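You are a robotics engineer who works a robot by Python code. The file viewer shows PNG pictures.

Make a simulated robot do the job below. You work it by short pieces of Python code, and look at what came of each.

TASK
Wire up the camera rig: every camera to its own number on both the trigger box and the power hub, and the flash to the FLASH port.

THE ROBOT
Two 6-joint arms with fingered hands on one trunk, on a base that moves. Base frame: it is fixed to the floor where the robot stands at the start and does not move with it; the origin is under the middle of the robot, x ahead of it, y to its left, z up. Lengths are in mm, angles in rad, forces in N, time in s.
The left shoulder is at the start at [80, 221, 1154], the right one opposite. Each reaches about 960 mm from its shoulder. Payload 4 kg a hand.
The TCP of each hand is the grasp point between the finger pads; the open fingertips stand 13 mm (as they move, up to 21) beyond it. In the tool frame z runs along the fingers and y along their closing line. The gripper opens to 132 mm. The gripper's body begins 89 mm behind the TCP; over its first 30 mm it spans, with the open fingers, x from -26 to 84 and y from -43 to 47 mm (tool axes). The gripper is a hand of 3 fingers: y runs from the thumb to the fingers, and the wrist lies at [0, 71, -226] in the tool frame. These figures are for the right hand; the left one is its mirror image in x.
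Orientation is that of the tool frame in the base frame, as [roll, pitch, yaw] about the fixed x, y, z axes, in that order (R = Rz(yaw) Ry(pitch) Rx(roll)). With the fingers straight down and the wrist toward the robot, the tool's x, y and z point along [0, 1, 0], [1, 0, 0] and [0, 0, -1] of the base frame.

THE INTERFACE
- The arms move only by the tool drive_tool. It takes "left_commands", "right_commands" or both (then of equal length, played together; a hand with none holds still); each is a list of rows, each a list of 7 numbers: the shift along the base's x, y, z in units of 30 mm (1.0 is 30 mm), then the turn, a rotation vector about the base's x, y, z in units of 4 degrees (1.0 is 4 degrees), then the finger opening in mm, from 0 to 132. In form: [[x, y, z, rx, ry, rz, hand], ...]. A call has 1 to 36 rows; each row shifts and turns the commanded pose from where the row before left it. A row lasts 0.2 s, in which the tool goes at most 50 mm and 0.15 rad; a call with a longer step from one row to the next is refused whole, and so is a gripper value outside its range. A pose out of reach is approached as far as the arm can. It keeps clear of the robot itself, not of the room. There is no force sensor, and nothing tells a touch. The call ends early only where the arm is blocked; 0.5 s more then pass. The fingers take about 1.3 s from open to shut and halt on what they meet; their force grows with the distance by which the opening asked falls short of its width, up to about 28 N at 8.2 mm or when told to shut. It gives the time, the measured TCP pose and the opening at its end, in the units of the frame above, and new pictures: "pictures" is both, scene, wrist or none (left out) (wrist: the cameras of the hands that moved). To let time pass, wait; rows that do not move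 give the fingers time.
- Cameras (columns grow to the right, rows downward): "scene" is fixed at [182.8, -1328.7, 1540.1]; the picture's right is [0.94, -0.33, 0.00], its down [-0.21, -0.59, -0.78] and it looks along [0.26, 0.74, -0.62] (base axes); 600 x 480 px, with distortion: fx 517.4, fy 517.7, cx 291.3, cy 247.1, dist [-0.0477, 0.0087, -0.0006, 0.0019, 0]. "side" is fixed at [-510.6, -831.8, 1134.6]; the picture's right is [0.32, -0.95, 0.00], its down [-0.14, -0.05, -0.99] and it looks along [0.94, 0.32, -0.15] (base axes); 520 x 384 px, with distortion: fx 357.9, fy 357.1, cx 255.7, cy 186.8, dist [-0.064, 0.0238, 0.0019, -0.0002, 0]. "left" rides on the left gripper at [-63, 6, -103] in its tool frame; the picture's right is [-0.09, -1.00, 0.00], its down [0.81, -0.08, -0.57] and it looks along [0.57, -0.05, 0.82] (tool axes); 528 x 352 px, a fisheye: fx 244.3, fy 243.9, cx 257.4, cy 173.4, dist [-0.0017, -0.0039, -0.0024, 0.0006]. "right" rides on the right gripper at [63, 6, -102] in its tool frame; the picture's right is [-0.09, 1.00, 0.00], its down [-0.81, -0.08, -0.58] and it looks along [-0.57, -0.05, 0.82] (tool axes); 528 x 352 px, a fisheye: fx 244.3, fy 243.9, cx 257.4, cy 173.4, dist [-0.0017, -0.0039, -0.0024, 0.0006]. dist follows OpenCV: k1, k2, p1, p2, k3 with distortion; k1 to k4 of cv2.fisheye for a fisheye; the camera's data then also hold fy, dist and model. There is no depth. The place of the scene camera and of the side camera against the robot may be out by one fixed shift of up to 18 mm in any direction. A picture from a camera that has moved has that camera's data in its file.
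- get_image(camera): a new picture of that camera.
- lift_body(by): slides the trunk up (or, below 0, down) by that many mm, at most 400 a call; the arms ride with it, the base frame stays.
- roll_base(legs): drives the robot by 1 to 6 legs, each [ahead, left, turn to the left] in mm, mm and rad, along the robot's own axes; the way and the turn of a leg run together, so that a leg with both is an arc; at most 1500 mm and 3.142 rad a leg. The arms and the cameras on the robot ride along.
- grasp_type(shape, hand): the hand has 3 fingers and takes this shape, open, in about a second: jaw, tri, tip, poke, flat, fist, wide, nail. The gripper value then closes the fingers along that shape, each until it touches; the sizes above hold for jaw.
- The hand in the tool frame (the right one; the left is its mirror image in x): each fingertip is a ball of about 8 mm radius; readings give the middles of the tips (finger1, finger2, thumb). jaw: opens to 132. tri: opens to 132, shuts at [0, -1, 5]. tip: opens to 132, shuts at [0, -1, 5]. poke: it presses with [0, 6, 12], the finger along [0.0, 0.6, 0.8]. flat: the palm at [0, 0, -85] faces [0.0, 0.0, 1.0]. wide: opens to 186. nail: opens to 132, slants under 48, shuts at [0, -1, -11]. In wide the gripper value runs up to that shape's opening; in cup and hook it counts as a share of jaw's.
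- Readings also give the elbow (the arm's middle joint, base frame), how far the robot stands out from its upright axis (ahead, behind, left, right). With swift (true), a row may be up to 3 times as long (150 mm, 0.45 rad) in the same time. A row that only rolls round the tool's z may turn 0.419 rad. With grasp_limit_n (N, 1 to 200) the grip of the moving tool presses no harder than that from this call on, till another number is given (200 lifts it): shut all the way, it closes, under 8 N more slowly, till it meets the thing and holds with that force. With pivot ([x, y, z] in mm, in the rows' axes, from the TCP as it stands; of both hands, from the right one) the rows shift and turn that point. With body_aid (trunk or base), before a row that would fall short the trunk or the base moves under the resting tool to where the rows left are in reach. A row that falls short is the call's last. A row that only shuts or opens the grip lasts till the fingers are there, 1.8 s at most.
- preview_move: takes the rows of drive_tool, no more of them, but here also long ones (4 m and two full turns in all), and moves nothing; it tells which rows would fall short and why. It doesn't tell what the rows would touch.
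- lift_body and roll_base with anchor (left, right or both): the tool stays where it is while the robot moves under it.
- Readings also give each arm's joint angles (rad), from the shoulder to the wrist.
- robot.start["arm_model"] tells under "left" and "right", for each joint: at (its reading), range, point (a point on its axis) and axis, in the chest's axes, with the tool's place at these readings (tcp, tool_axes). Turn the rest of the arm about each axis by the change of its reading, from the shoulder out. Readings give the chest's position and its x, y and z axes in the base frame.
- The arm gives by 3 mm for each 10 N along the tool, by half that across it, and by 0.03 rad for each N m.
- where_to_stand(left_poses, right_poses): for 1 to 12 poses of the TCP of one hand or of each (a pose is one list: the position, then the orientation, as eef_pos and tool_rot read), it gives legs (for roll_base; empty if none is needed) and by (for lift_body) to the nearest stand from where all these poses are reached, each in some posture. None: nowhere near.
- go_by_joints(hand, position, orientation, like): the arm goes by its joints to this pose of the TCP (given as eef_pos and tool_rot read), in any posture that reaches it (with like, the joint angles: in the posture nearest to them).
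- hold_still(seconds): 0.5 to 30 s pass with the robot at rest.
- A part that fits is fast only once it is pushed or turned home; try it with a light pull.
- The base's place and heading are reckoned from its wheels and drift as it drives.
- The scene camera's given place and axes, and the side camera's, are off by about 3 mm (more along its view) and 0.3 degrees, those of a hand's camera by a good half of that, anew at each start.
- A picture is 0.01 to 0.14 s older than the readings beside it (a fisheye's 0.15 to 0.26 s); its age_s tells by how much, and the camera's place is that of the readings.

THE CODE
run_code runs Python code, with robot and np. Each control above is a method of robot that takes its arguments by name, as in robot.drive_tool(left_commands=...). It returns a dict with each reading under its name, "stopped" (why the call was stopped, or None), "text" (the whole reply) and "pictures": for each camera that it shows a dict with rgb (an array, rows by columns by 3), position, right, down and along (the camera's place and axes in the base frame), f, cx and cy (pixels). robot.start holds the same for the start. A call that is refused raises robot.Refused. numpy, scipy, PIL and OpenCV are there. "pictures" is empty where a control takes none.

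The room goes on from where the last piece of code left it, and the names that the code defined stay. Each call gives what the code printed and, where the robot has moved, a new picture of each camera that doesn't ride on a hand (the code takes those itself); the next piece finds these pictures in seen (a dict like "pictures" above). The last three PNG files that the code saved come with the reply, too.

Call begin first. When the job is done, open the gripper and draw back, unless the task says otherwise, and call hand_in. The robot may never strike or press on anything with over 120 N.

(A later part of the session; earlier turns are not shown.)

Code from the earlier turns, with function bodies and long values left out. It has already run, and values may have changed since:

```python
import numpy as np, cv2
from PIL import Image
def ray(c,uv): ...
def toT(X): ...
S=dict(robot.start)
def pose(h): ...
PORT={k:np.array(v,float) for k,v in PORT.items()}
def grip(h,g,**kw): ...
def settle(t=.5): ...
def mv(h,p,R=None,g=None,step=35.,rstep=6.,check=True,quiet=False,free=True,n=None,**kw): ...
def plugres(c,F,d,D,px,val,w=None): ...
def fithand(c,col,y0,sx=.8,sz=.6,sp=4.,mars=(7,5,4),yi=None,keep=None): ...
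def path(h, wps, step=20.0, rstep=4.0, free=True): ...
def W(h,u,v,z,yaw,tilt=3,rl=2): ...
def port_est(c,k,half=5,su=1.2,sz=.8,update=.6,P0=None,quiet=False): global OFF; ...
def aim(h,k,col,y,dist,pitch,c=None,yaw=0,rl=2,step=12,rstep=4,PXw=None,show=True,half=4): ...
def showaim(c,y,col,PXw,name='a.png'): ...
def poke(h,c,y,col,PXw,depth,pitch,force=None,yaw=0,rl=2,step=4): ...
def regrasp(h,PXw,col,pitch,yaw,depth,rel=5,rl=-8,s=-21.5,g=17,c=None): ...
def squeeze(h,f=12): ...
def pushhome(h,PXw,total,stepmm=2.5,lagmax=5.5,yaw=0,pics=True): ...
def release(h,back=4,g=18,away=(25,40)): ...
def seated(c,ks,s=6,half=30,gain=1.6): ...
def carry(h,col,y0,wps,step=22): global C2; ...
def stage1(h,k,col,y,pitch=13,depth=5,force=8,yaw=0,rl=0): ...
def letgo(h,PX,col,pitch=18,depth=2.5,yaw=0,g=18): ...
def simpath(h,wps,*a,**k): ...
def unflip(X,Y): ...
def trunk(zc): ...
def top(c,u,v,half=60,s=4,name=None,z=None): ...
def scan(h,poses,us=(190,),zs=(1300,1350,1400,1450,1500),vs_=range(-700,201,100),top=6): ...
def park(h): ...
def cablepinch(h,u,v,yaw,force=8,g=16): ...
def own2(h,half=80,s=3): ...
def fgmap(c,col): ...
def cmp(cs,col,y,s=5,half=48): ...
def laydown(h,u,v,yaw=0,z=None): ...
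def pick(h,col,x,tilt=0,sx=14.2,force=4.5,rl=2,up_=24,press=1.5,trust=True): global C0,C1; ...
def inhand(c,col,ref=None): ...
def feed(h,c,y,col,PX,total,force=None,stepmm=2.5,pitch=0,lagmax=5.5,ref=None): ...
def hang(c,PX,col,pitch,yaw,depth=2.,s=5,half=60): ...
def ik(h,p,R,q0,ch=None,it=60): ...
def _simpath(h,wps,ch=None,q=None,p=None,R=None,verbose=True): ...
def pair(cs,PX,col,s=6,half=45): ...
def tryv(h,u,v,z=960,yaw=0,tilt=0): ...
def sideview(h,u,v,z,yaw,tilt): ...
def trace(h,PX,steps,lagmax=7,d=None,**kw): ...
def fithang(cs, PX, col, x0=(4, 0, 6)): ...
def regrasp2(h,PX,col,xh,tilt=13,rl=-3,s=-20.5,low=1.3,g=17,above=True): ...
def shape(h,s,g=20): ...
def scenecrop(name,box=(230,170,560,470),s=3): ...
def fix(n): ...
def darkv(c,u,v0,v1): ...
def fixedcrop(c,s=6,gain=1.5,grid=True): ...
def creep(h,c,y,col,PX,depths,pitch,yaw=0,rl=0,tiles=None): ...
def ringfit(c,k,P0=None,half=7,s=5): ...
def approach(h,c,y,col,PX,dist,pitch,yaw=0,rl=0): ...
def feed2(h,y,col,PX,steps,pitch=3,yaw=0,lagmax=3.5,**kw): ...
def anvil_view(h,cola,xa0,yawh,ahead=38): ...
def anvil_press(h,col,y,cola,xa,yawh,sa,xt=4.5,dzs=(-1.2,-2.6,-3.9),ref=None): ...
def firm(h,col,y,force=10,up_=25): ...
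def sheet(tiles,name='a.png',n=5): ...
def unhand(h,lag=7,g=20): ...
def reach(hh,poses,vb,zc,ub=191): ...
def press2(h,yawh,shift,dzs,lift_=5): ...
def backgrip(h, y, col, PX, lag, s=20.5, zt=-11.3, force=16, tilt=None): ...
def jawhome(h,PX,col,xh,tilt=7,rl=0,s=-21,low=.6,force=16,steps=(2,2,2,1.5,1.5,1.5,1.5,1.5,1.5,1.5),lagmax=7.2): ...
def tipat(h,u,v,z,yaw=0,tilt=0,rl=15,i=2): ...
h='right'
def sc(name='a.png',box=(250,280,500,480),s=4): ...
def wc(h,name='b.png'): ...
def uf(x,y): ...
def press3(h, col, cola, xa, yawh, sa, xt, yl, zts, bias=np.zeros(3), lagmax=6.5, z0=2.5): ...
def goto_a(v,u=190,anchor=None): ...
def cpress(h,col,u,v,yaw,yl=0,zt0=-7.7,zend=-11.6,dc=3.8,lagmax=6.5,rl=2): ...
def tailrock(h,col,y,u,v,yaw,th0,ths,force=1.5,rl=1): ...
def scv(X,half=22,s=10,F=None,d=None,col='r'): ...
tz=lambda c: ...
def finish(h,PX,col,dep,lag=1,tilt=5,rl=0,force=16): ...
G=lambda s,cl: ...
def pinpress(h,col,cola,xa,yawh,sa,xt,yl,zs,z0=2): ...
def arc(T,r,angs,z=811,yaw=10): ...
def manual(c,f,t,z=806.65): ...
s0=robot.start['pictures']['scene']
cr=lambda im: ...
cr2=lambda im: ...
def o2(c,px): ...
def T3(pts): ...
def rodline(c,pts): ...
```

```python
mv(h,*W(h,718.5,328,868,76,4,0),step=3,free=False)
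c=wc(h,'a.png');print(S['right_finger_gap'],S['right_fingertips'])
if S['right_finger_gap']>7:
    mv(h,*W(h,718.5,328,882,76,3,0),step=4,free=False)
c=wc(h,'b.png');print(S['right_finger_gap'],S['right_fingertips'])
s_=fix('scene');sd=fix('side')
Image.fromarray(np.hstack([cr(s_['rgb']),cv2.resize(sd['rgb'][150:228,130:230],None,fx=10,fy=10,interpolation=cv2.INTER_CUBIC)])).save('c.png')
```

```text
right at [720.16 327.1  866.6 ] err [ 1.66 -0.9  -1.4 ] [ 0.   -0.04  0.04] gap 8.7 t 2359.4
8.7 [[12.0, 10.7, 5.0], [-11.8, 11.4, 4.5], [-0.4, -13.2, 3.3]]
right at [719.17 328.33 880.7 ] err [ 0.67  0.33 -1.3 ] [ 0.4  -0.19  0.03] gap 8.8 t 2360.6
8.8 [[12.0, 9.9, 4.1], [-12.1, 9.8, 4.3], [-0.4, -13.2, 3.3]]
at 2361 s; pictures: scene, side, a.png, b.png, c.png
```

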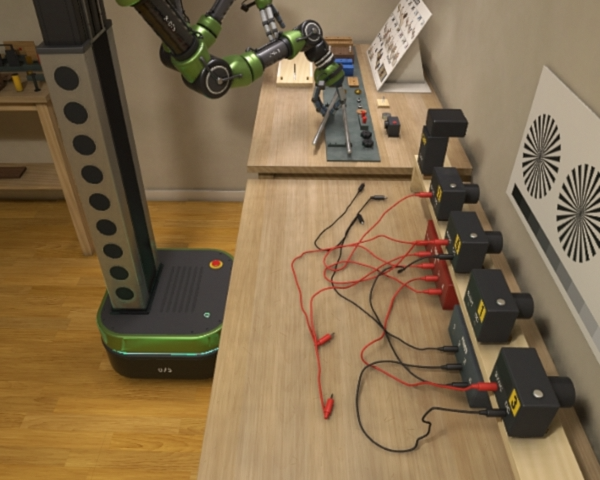

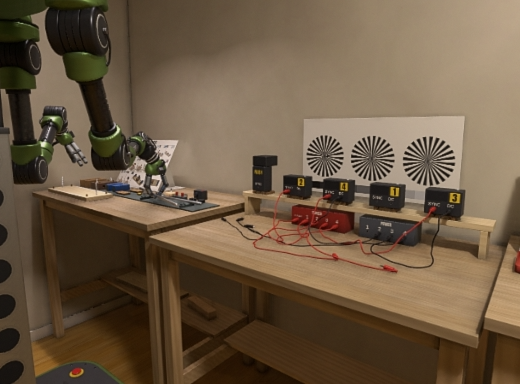

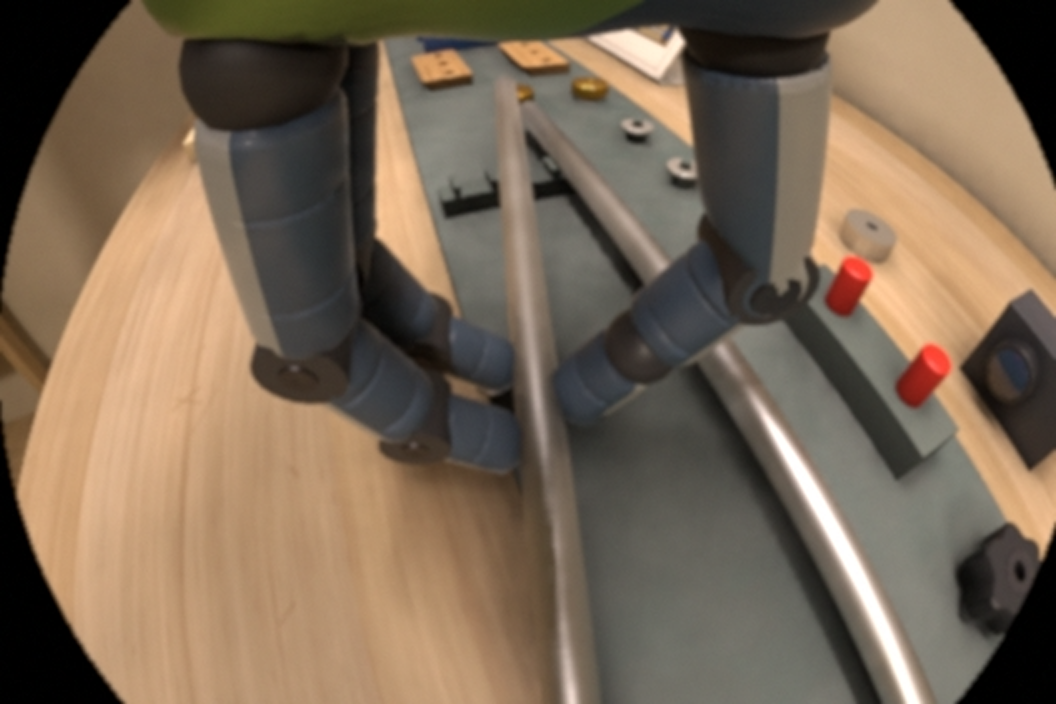

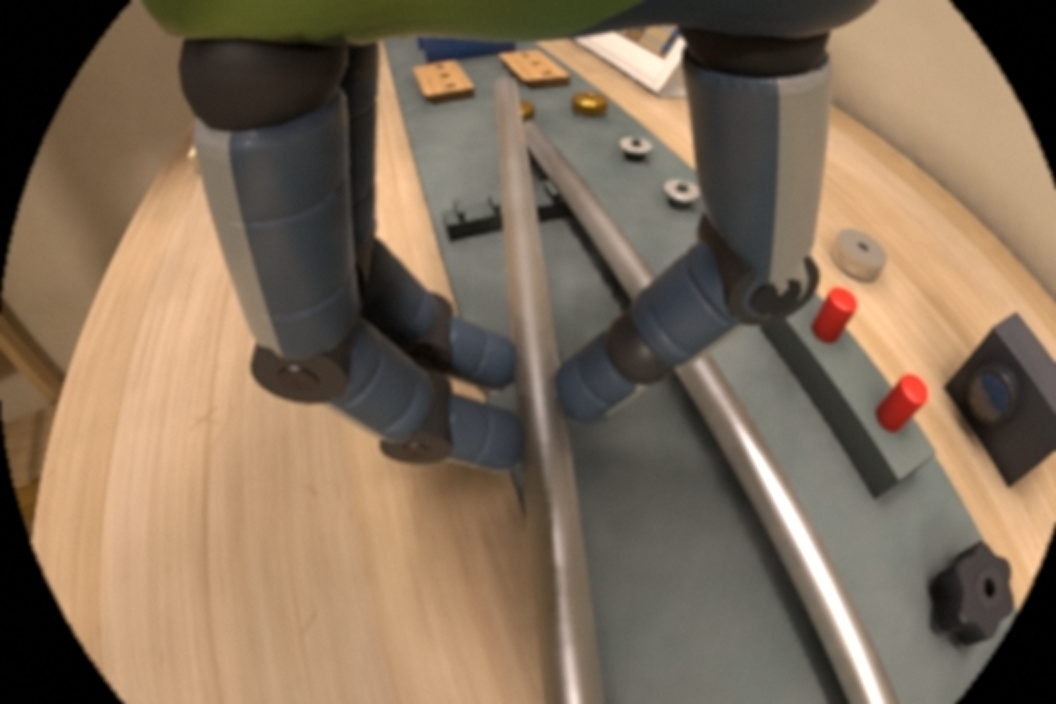

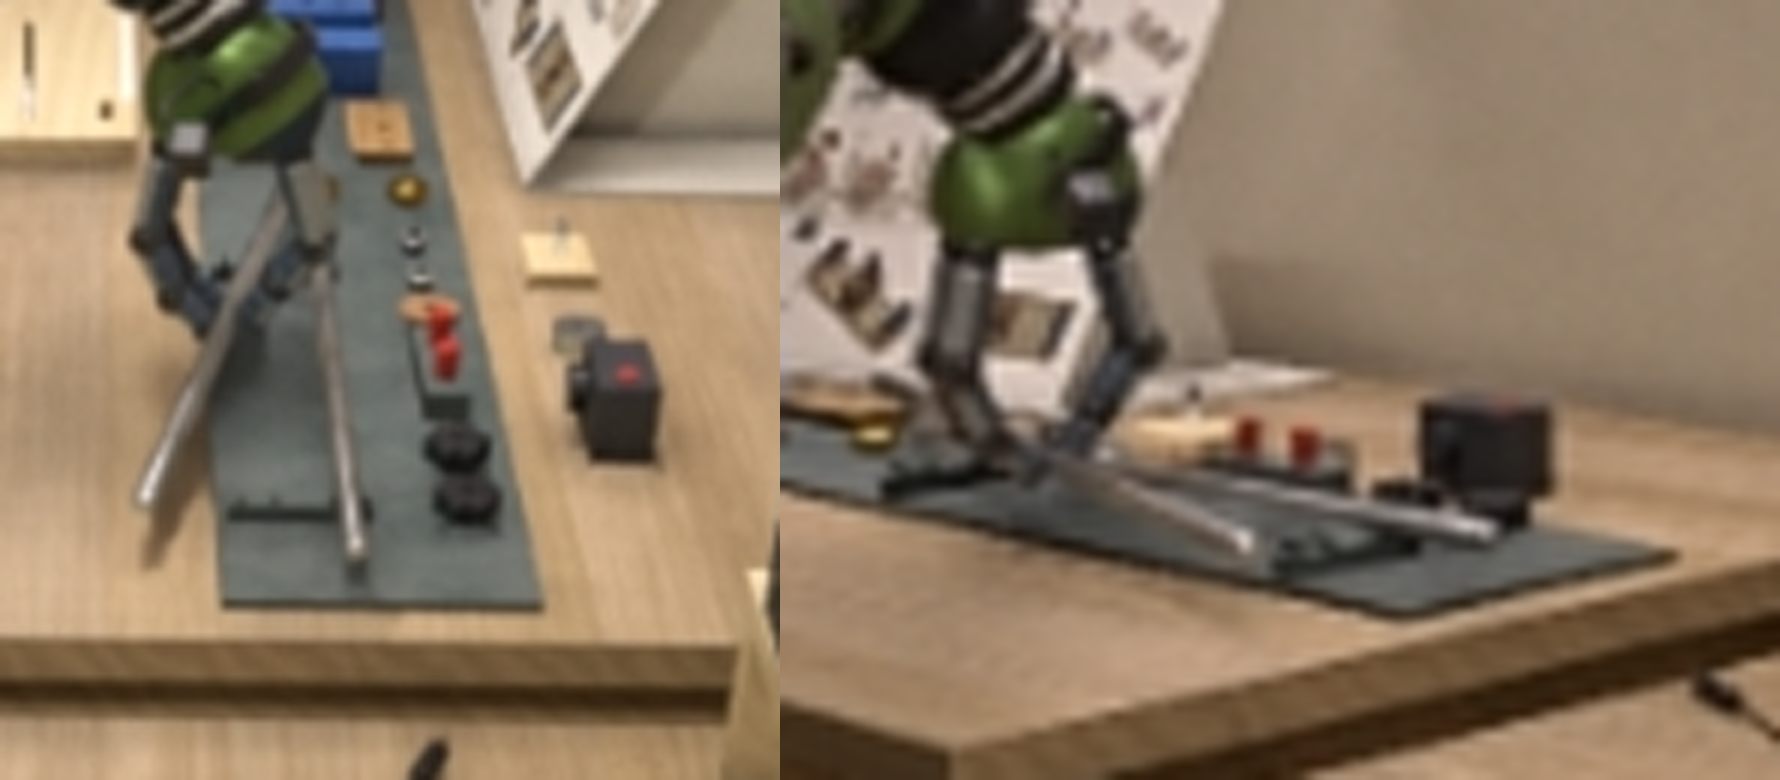

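```python
path(h,[W(h,718.5,328,888,76,0.5,0),W(h,729,303,888,89,0.5,0)],step=5,rstep=1.5,free=False)
mv(h,*W(h,729,303,881,89,0.5,0),step=4,free=False)
c=wc(h,'b.png');print(S['right_finger_gap'],S['right_fingertips'])
s_=fix('scene');sd=fix('side')
Image.fromarray(np.hstack([cr(s_['rgb']),cv2.resize(sd['rgb'][150:228,130:230],None,fx=10,fy=10,interpolation=cv2.INTER_CUBIC)])).save('c.png')
Image.fromarray(cv2.resize(c['rgb'][::-1,::-1][20:170,190:340],None,fx=7,fy=7,interpolation=cv2.INTER_CUBIC)).save('a.png')
```

```text
path end [728.63 304.85 887.7 ] gap 8.8 t 2363.2
right at [729.24 303.8  880.7 ] err [ 0.24  0.8  -0.3 ] [-0.09  0.21 -0.18] gap 8.8 t 2364.0
8.8 [[12.0, 9.9, 4.1], [-12.1, 9.8, 4.3], [-0.4, -13.2, 3.3]]
at 2364 s; pictures: scene, side, b.png, c.png, a.png
```

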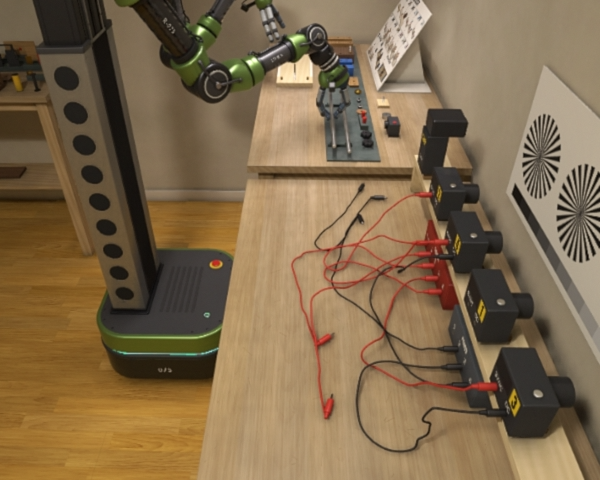

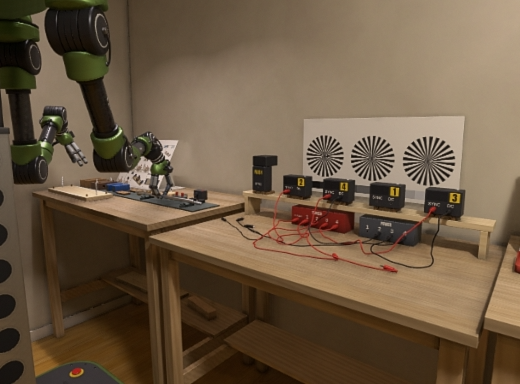

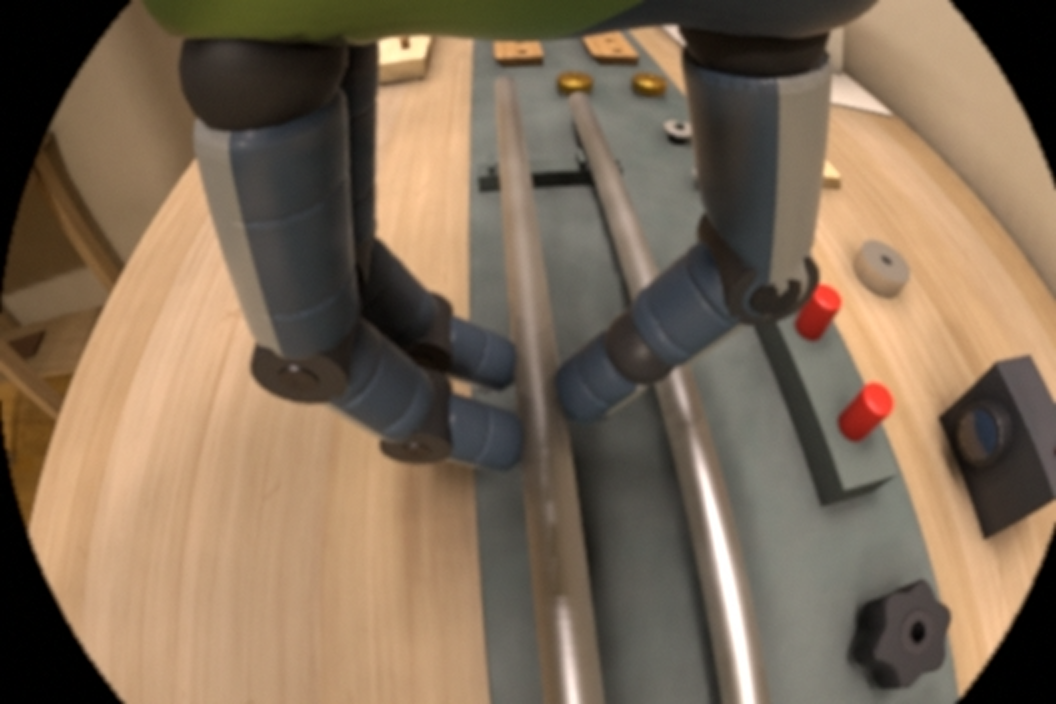

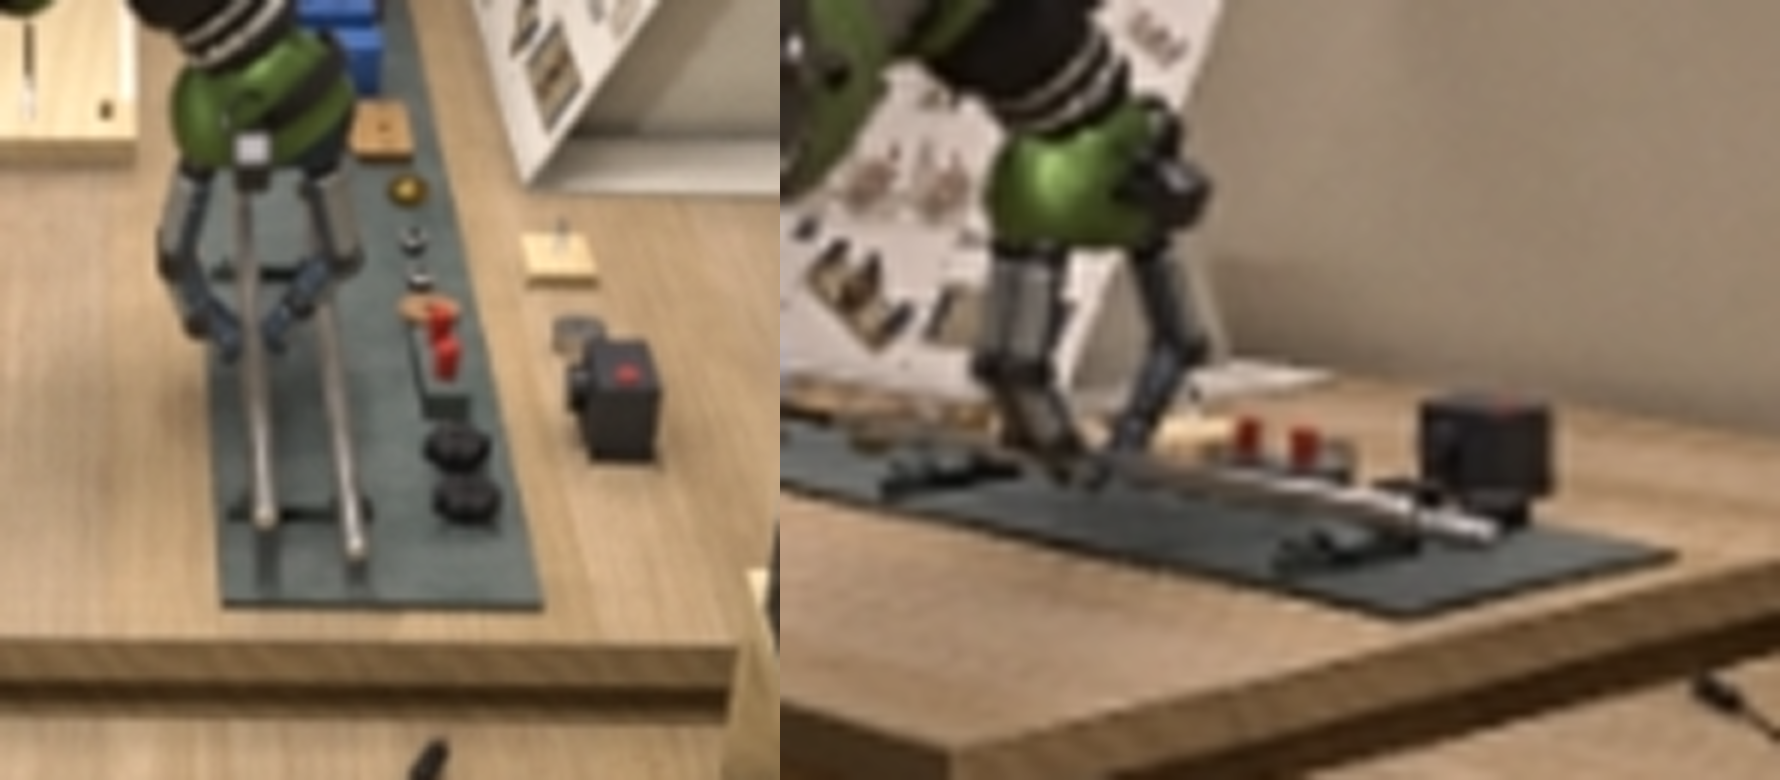

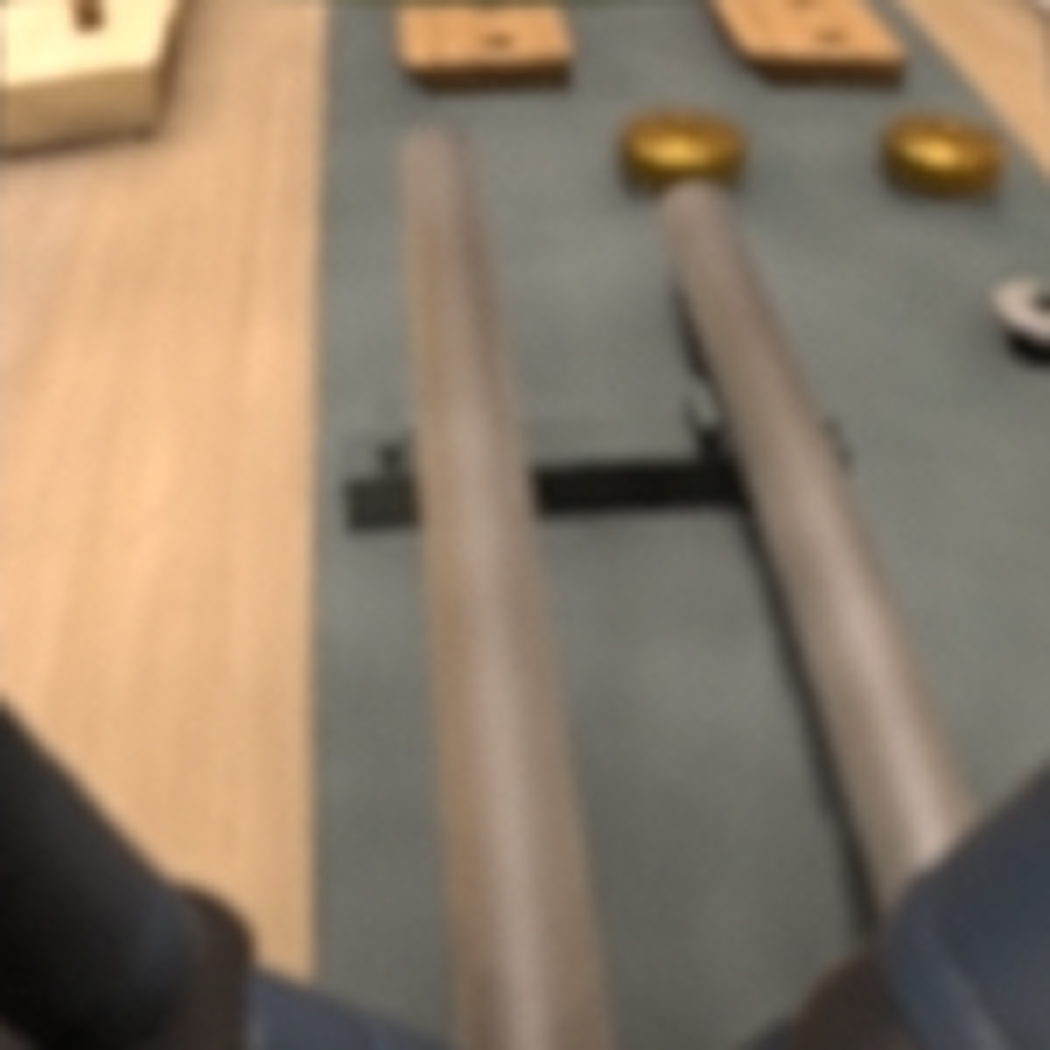

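```python
mv(h,*W(h,728.7,302,872,89.2,0.5,0),step=3,free=False)
c=wc(h,'b.png');print(S['right_finger_gap'],S['right_fingertips'])
s_=fix('scene');sd=fix('side')
Image.fromarray(np.hstack([cr(s0['rgb']),cr(s_['rgb'])])).save('c.png')
Image.fromarray(np.hstack([cv2.resize(c['rgb'][::-1,::-1][20:130,200:330],None,fx=7,fy=7,interpolation=cv2.INTER_CUBIC),cv2.resize(sd['rgb'][160:237,140:220],None,fx=10,fy=10,interpolation=cv2.INTER_CUBIC)])).save('a.png')
```

```text
right at [729.19 302.5  871.9 ] err [ 0.49  0.5  -0.1 ] [0.25 0.37 0.08] gap 8.8 t 2365.3
8.8 [[12.0, 9.9, 4.1], [-12.1, 9.8, 4.3], [-0.4, -13.2, 3.3]]
at 2365 s; pictures: scene, side, b.png, c.png, a.png
```

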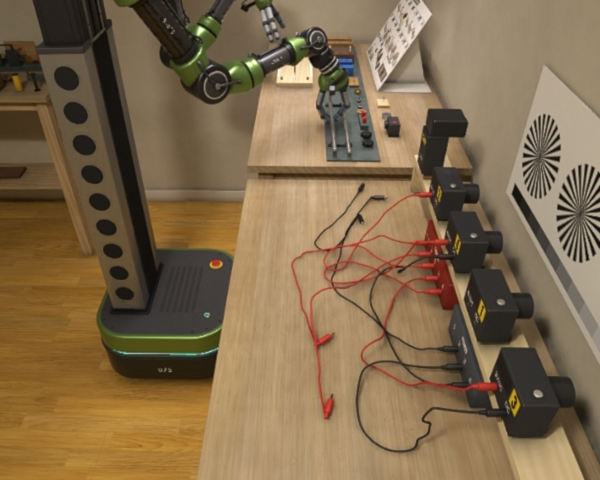

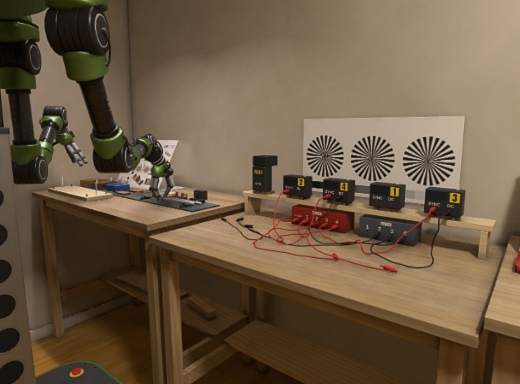

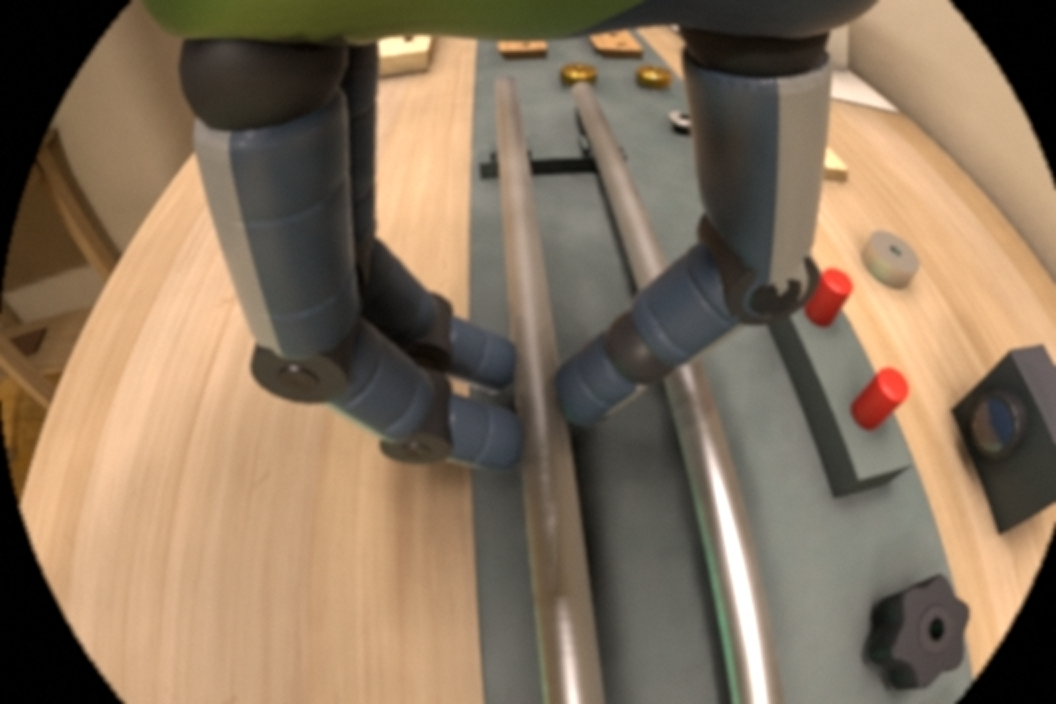

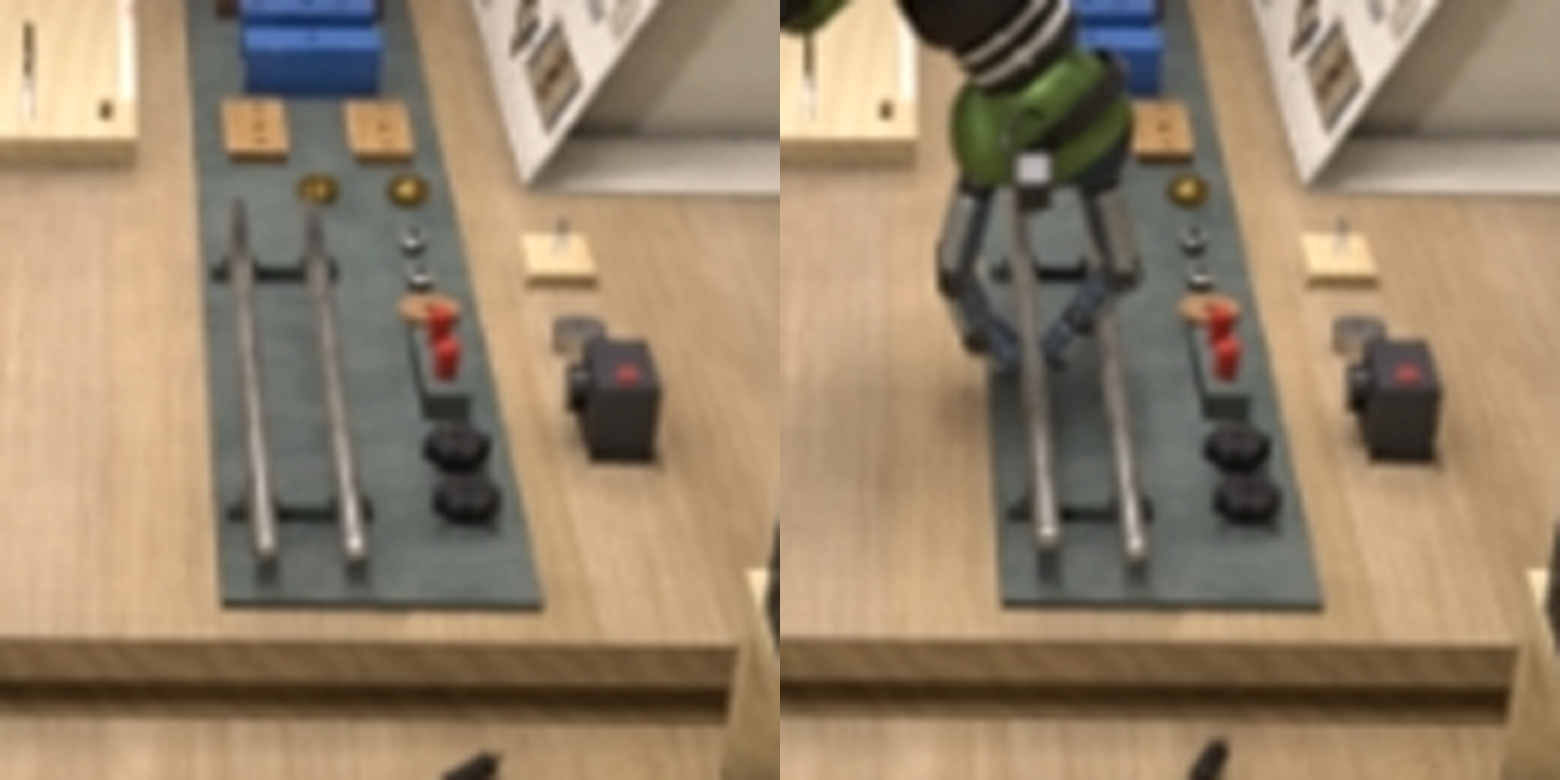

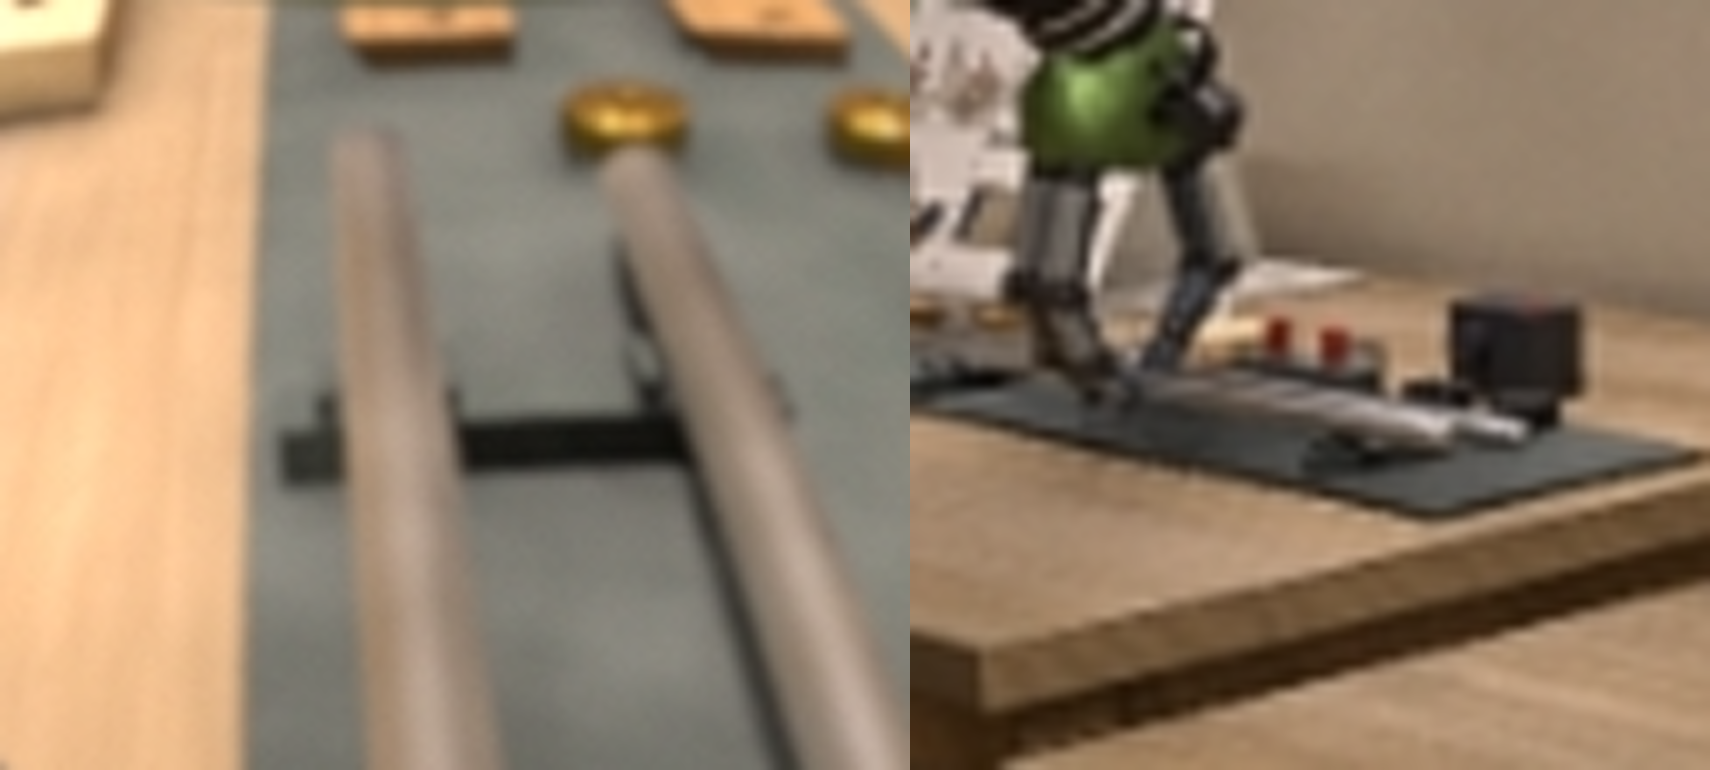

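```python
mv(h,*W(h,728.0,301.5,866,89.1,0.5,0),step=2,free=False)
c=wc(h,'b.png');print(S['right_finger_gap'],S['right_fingertips'])
s_=fix('scene');sd=fix('side')
Image.fromarray(np.hstack([cr(s0['rgb']),cr(s_['rgb'])])).save('c.png')
Image.fromarray(np.hstack([cv2.resize(c['rgb'][::-1,::-1][20:130,200:330],None,fx=7,fy=7,interpolation=cv2.INTER_CUBIC),cv2.resize(sd['rgb'][160:237,140:220],None,fx=10,fy=10,interpolation=cv2.INTER_CUBIC)])).save('a.png')
```

```text
right at [728.91 301.54 865.9 ] err [ 0.91  0.04 -0.1 ] [0.25 0.37 0.18] gap 8.8 t 2366.4
8.8 [[12.0, 9.9, 4.1], [-12.1, 9.8, 4.3], [-0.4, -13.2, 3.3]]
at 2366 s; pictures: scene, side, b.png, c.png, a.png
```

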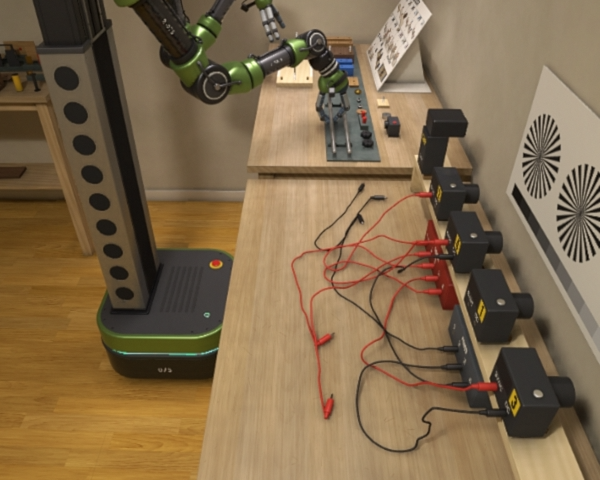

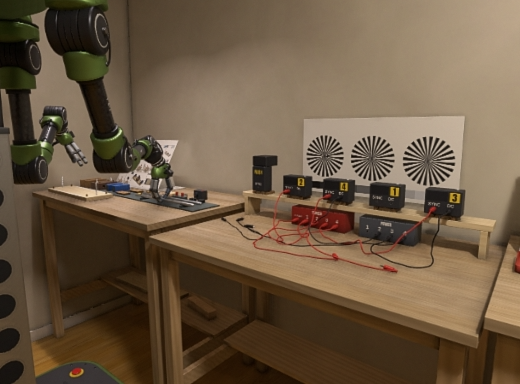

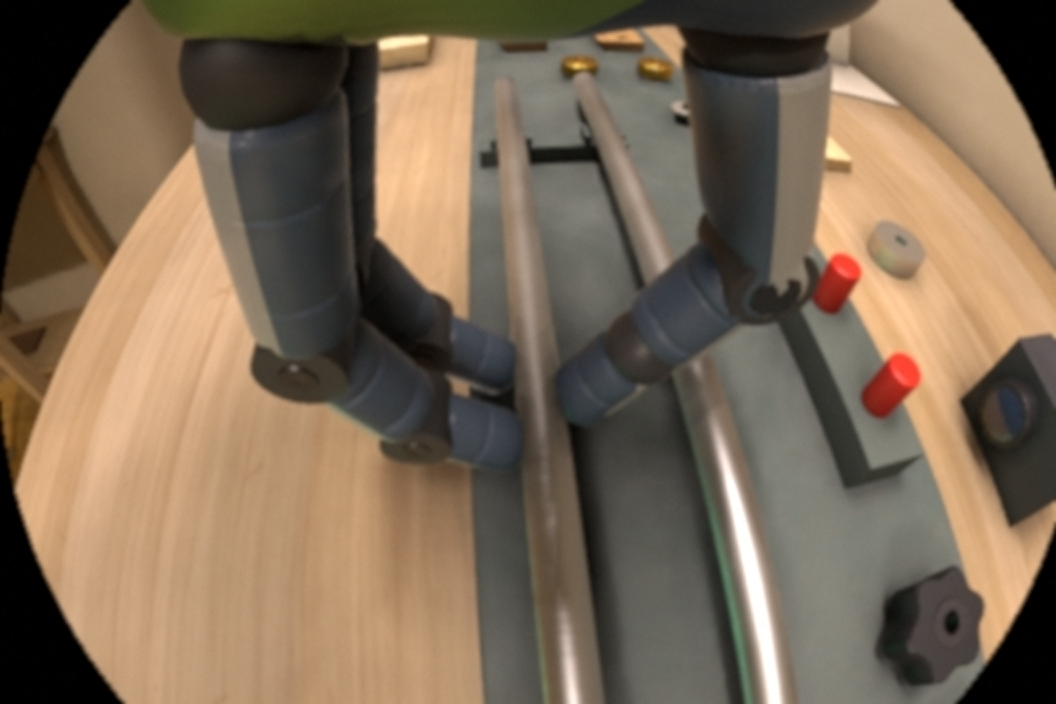

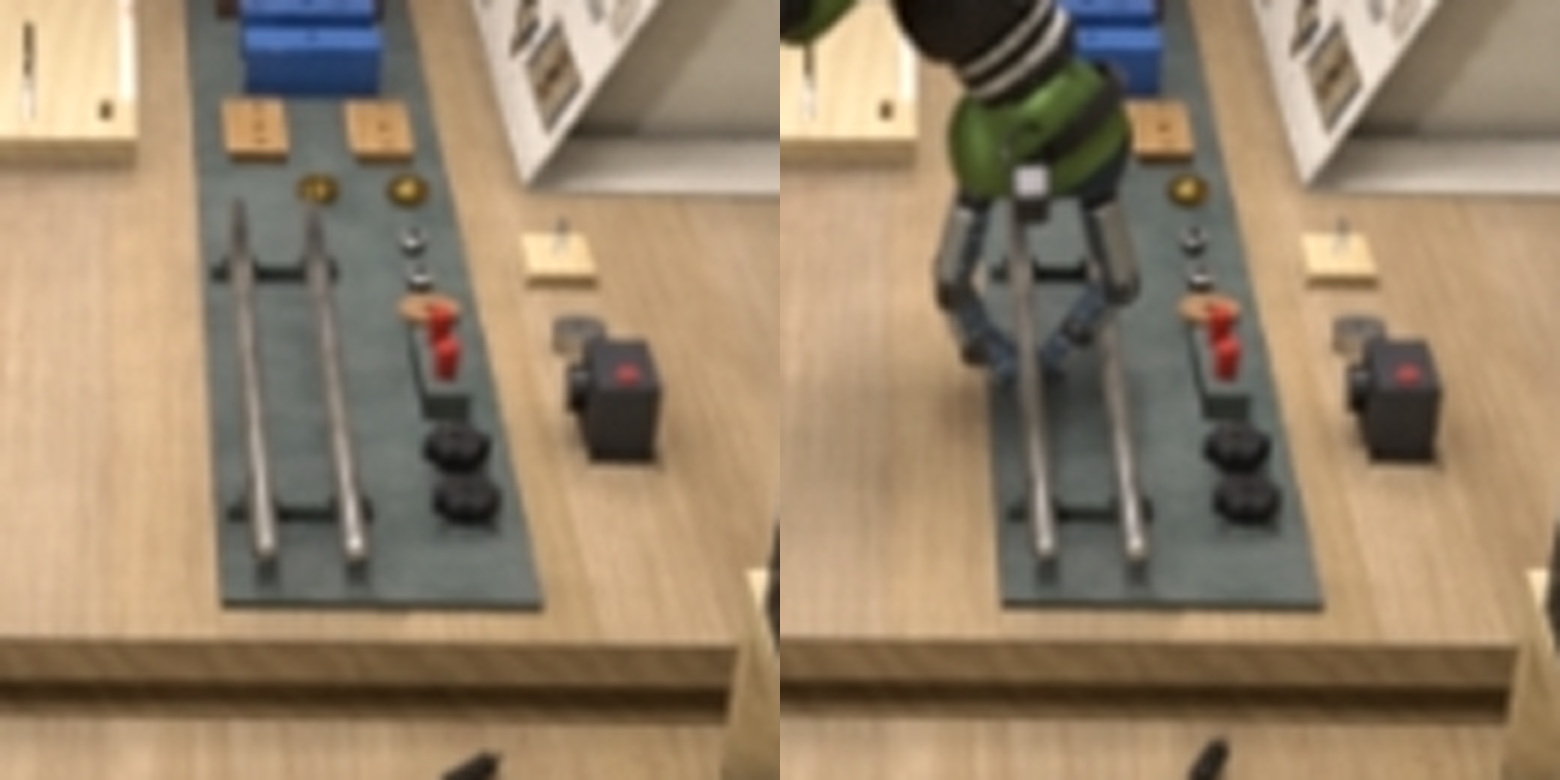

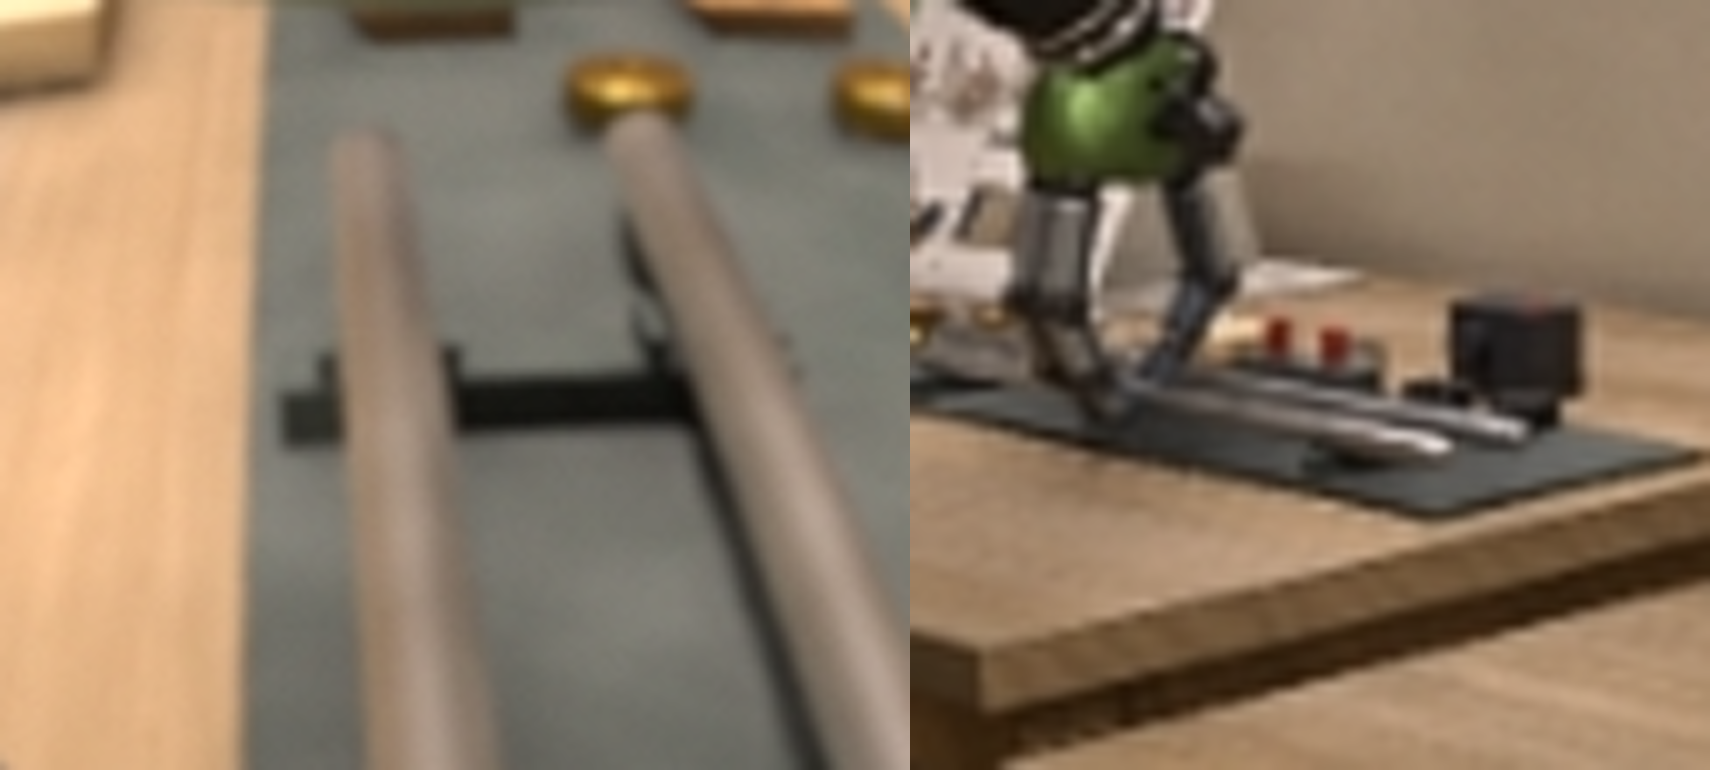

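```python
mv(h,*W(h,728.0,301.5,865,89.1,0.5,0),step=2,free=False)
print(grip(h,19,grasp_limit_n=200));settle(.5)
mv(h,*W(h,728.0,301.5,890,89.1,0.5,0),step=5)
mv(h,*W(h,720,280,990,80,0.5,0),step=20)
c=wc(h,'b.png')
mv(h,*W(h,620,100,1000,40,3,0))
s_=fix('scene')
Image.fromarray(np.hstack([cr(s0['rgb']),cr(s_['rgb'])])).save('c.png')
```

```text
right at [728.91 301.54 865.7 ] err [0.91 0.04 0.7 ] [0.25 0.37 0.18] gap 9.1 t 2366.7
20.0
right at [727.28 302.75 888.  ] err [-0.72  1.25 -2.  ] [0.25 0.37 0.18] gap 20.7 t 2369.8
right at [720.41 278.69 990.7 ] err [ 0.41 -1.31  0.7 ] [ 0.05 -0.16  0.05] gap 20.6 t 2371.6
right at [ 620.52   99.91 1000.4 ] err [ 0.52 -0.09  0.4 ] [ 0.05 -0.01  0.  ] gap 20.6 t 2373.6
at 2374 s; pictures: scene, side, b.png, c.png
```

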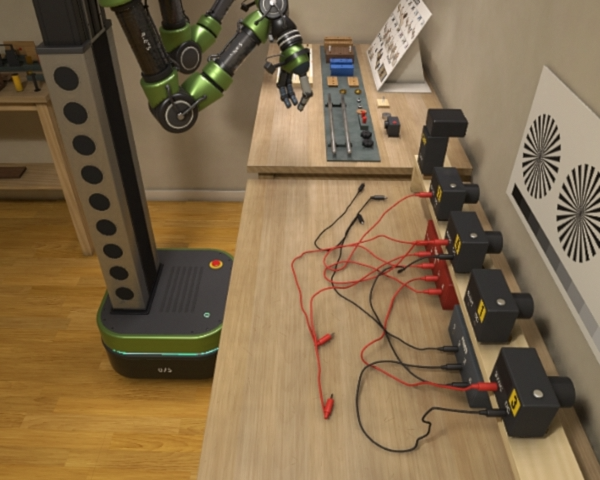

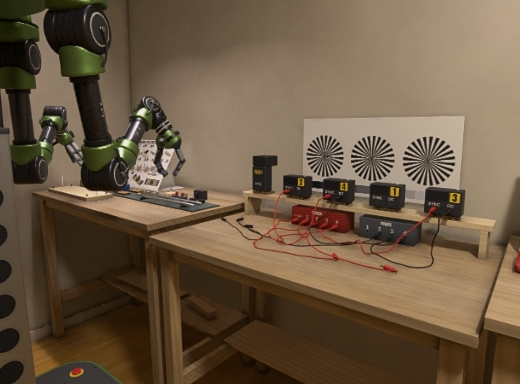

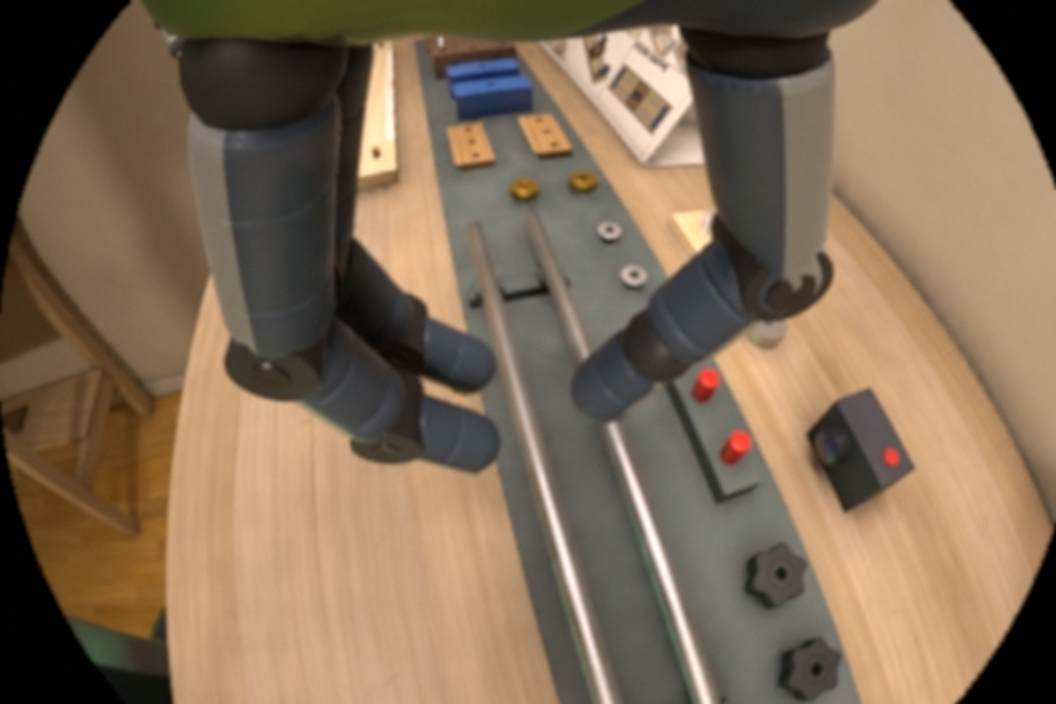

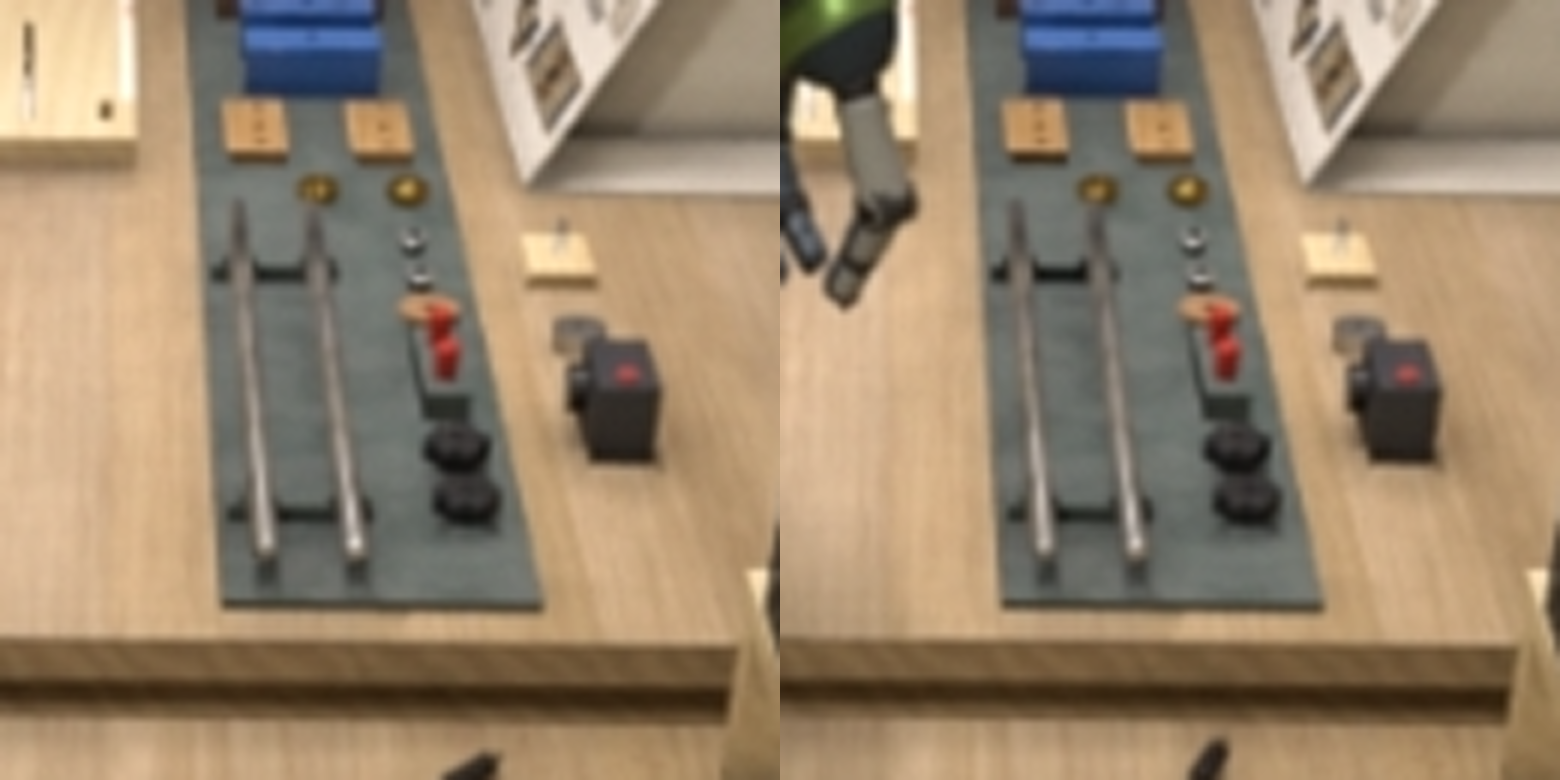

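```python
print({k:toT(v) for k,v in PORT.items()})
```

```text
{'TF': array([947.83,  89.88, 825.3 ]), 'T1': array([961.76,  52.5 , 825.3 ]), 'T2': array([975.64,  15.21, 825.3 ]), 'T3': array([989.41, -21.74, 825.3 ]), 'T4': array([1003.14,  -58.62,  825.3 ]), 'P1': array([1041.86, -162.56,  825.3 ]), 'P2': array([1055.93, -200.36,  825.3 ]), 'P3': array([1070.07, -238.31,  825.3 ]), 'P4': array([1084.07, -275.91,  825.3 ]), 'FS': array([881.53, 267.88, 928.5 ]), 'S2': array([933.49, 128.4 , 928.5 ]), 'D2': array([948.73,  87.48, 928.5 ]), 'S4': array([992.11, -29.  , 928.5 ]), 'D4': array([1007.35,  -69.91,  928.5 ]), 'S1': array([1051.64, -188.83,  928.5 ]), 'D1': array([1067.09, -230.32,  928.5 ]), 'S3': array([1111.29, -348.97,  928.5 ]), 'D3': array([1126.94, -391.01,  928.5 ])}
at 2374 s; pictures: none, as the robot has not moved
```

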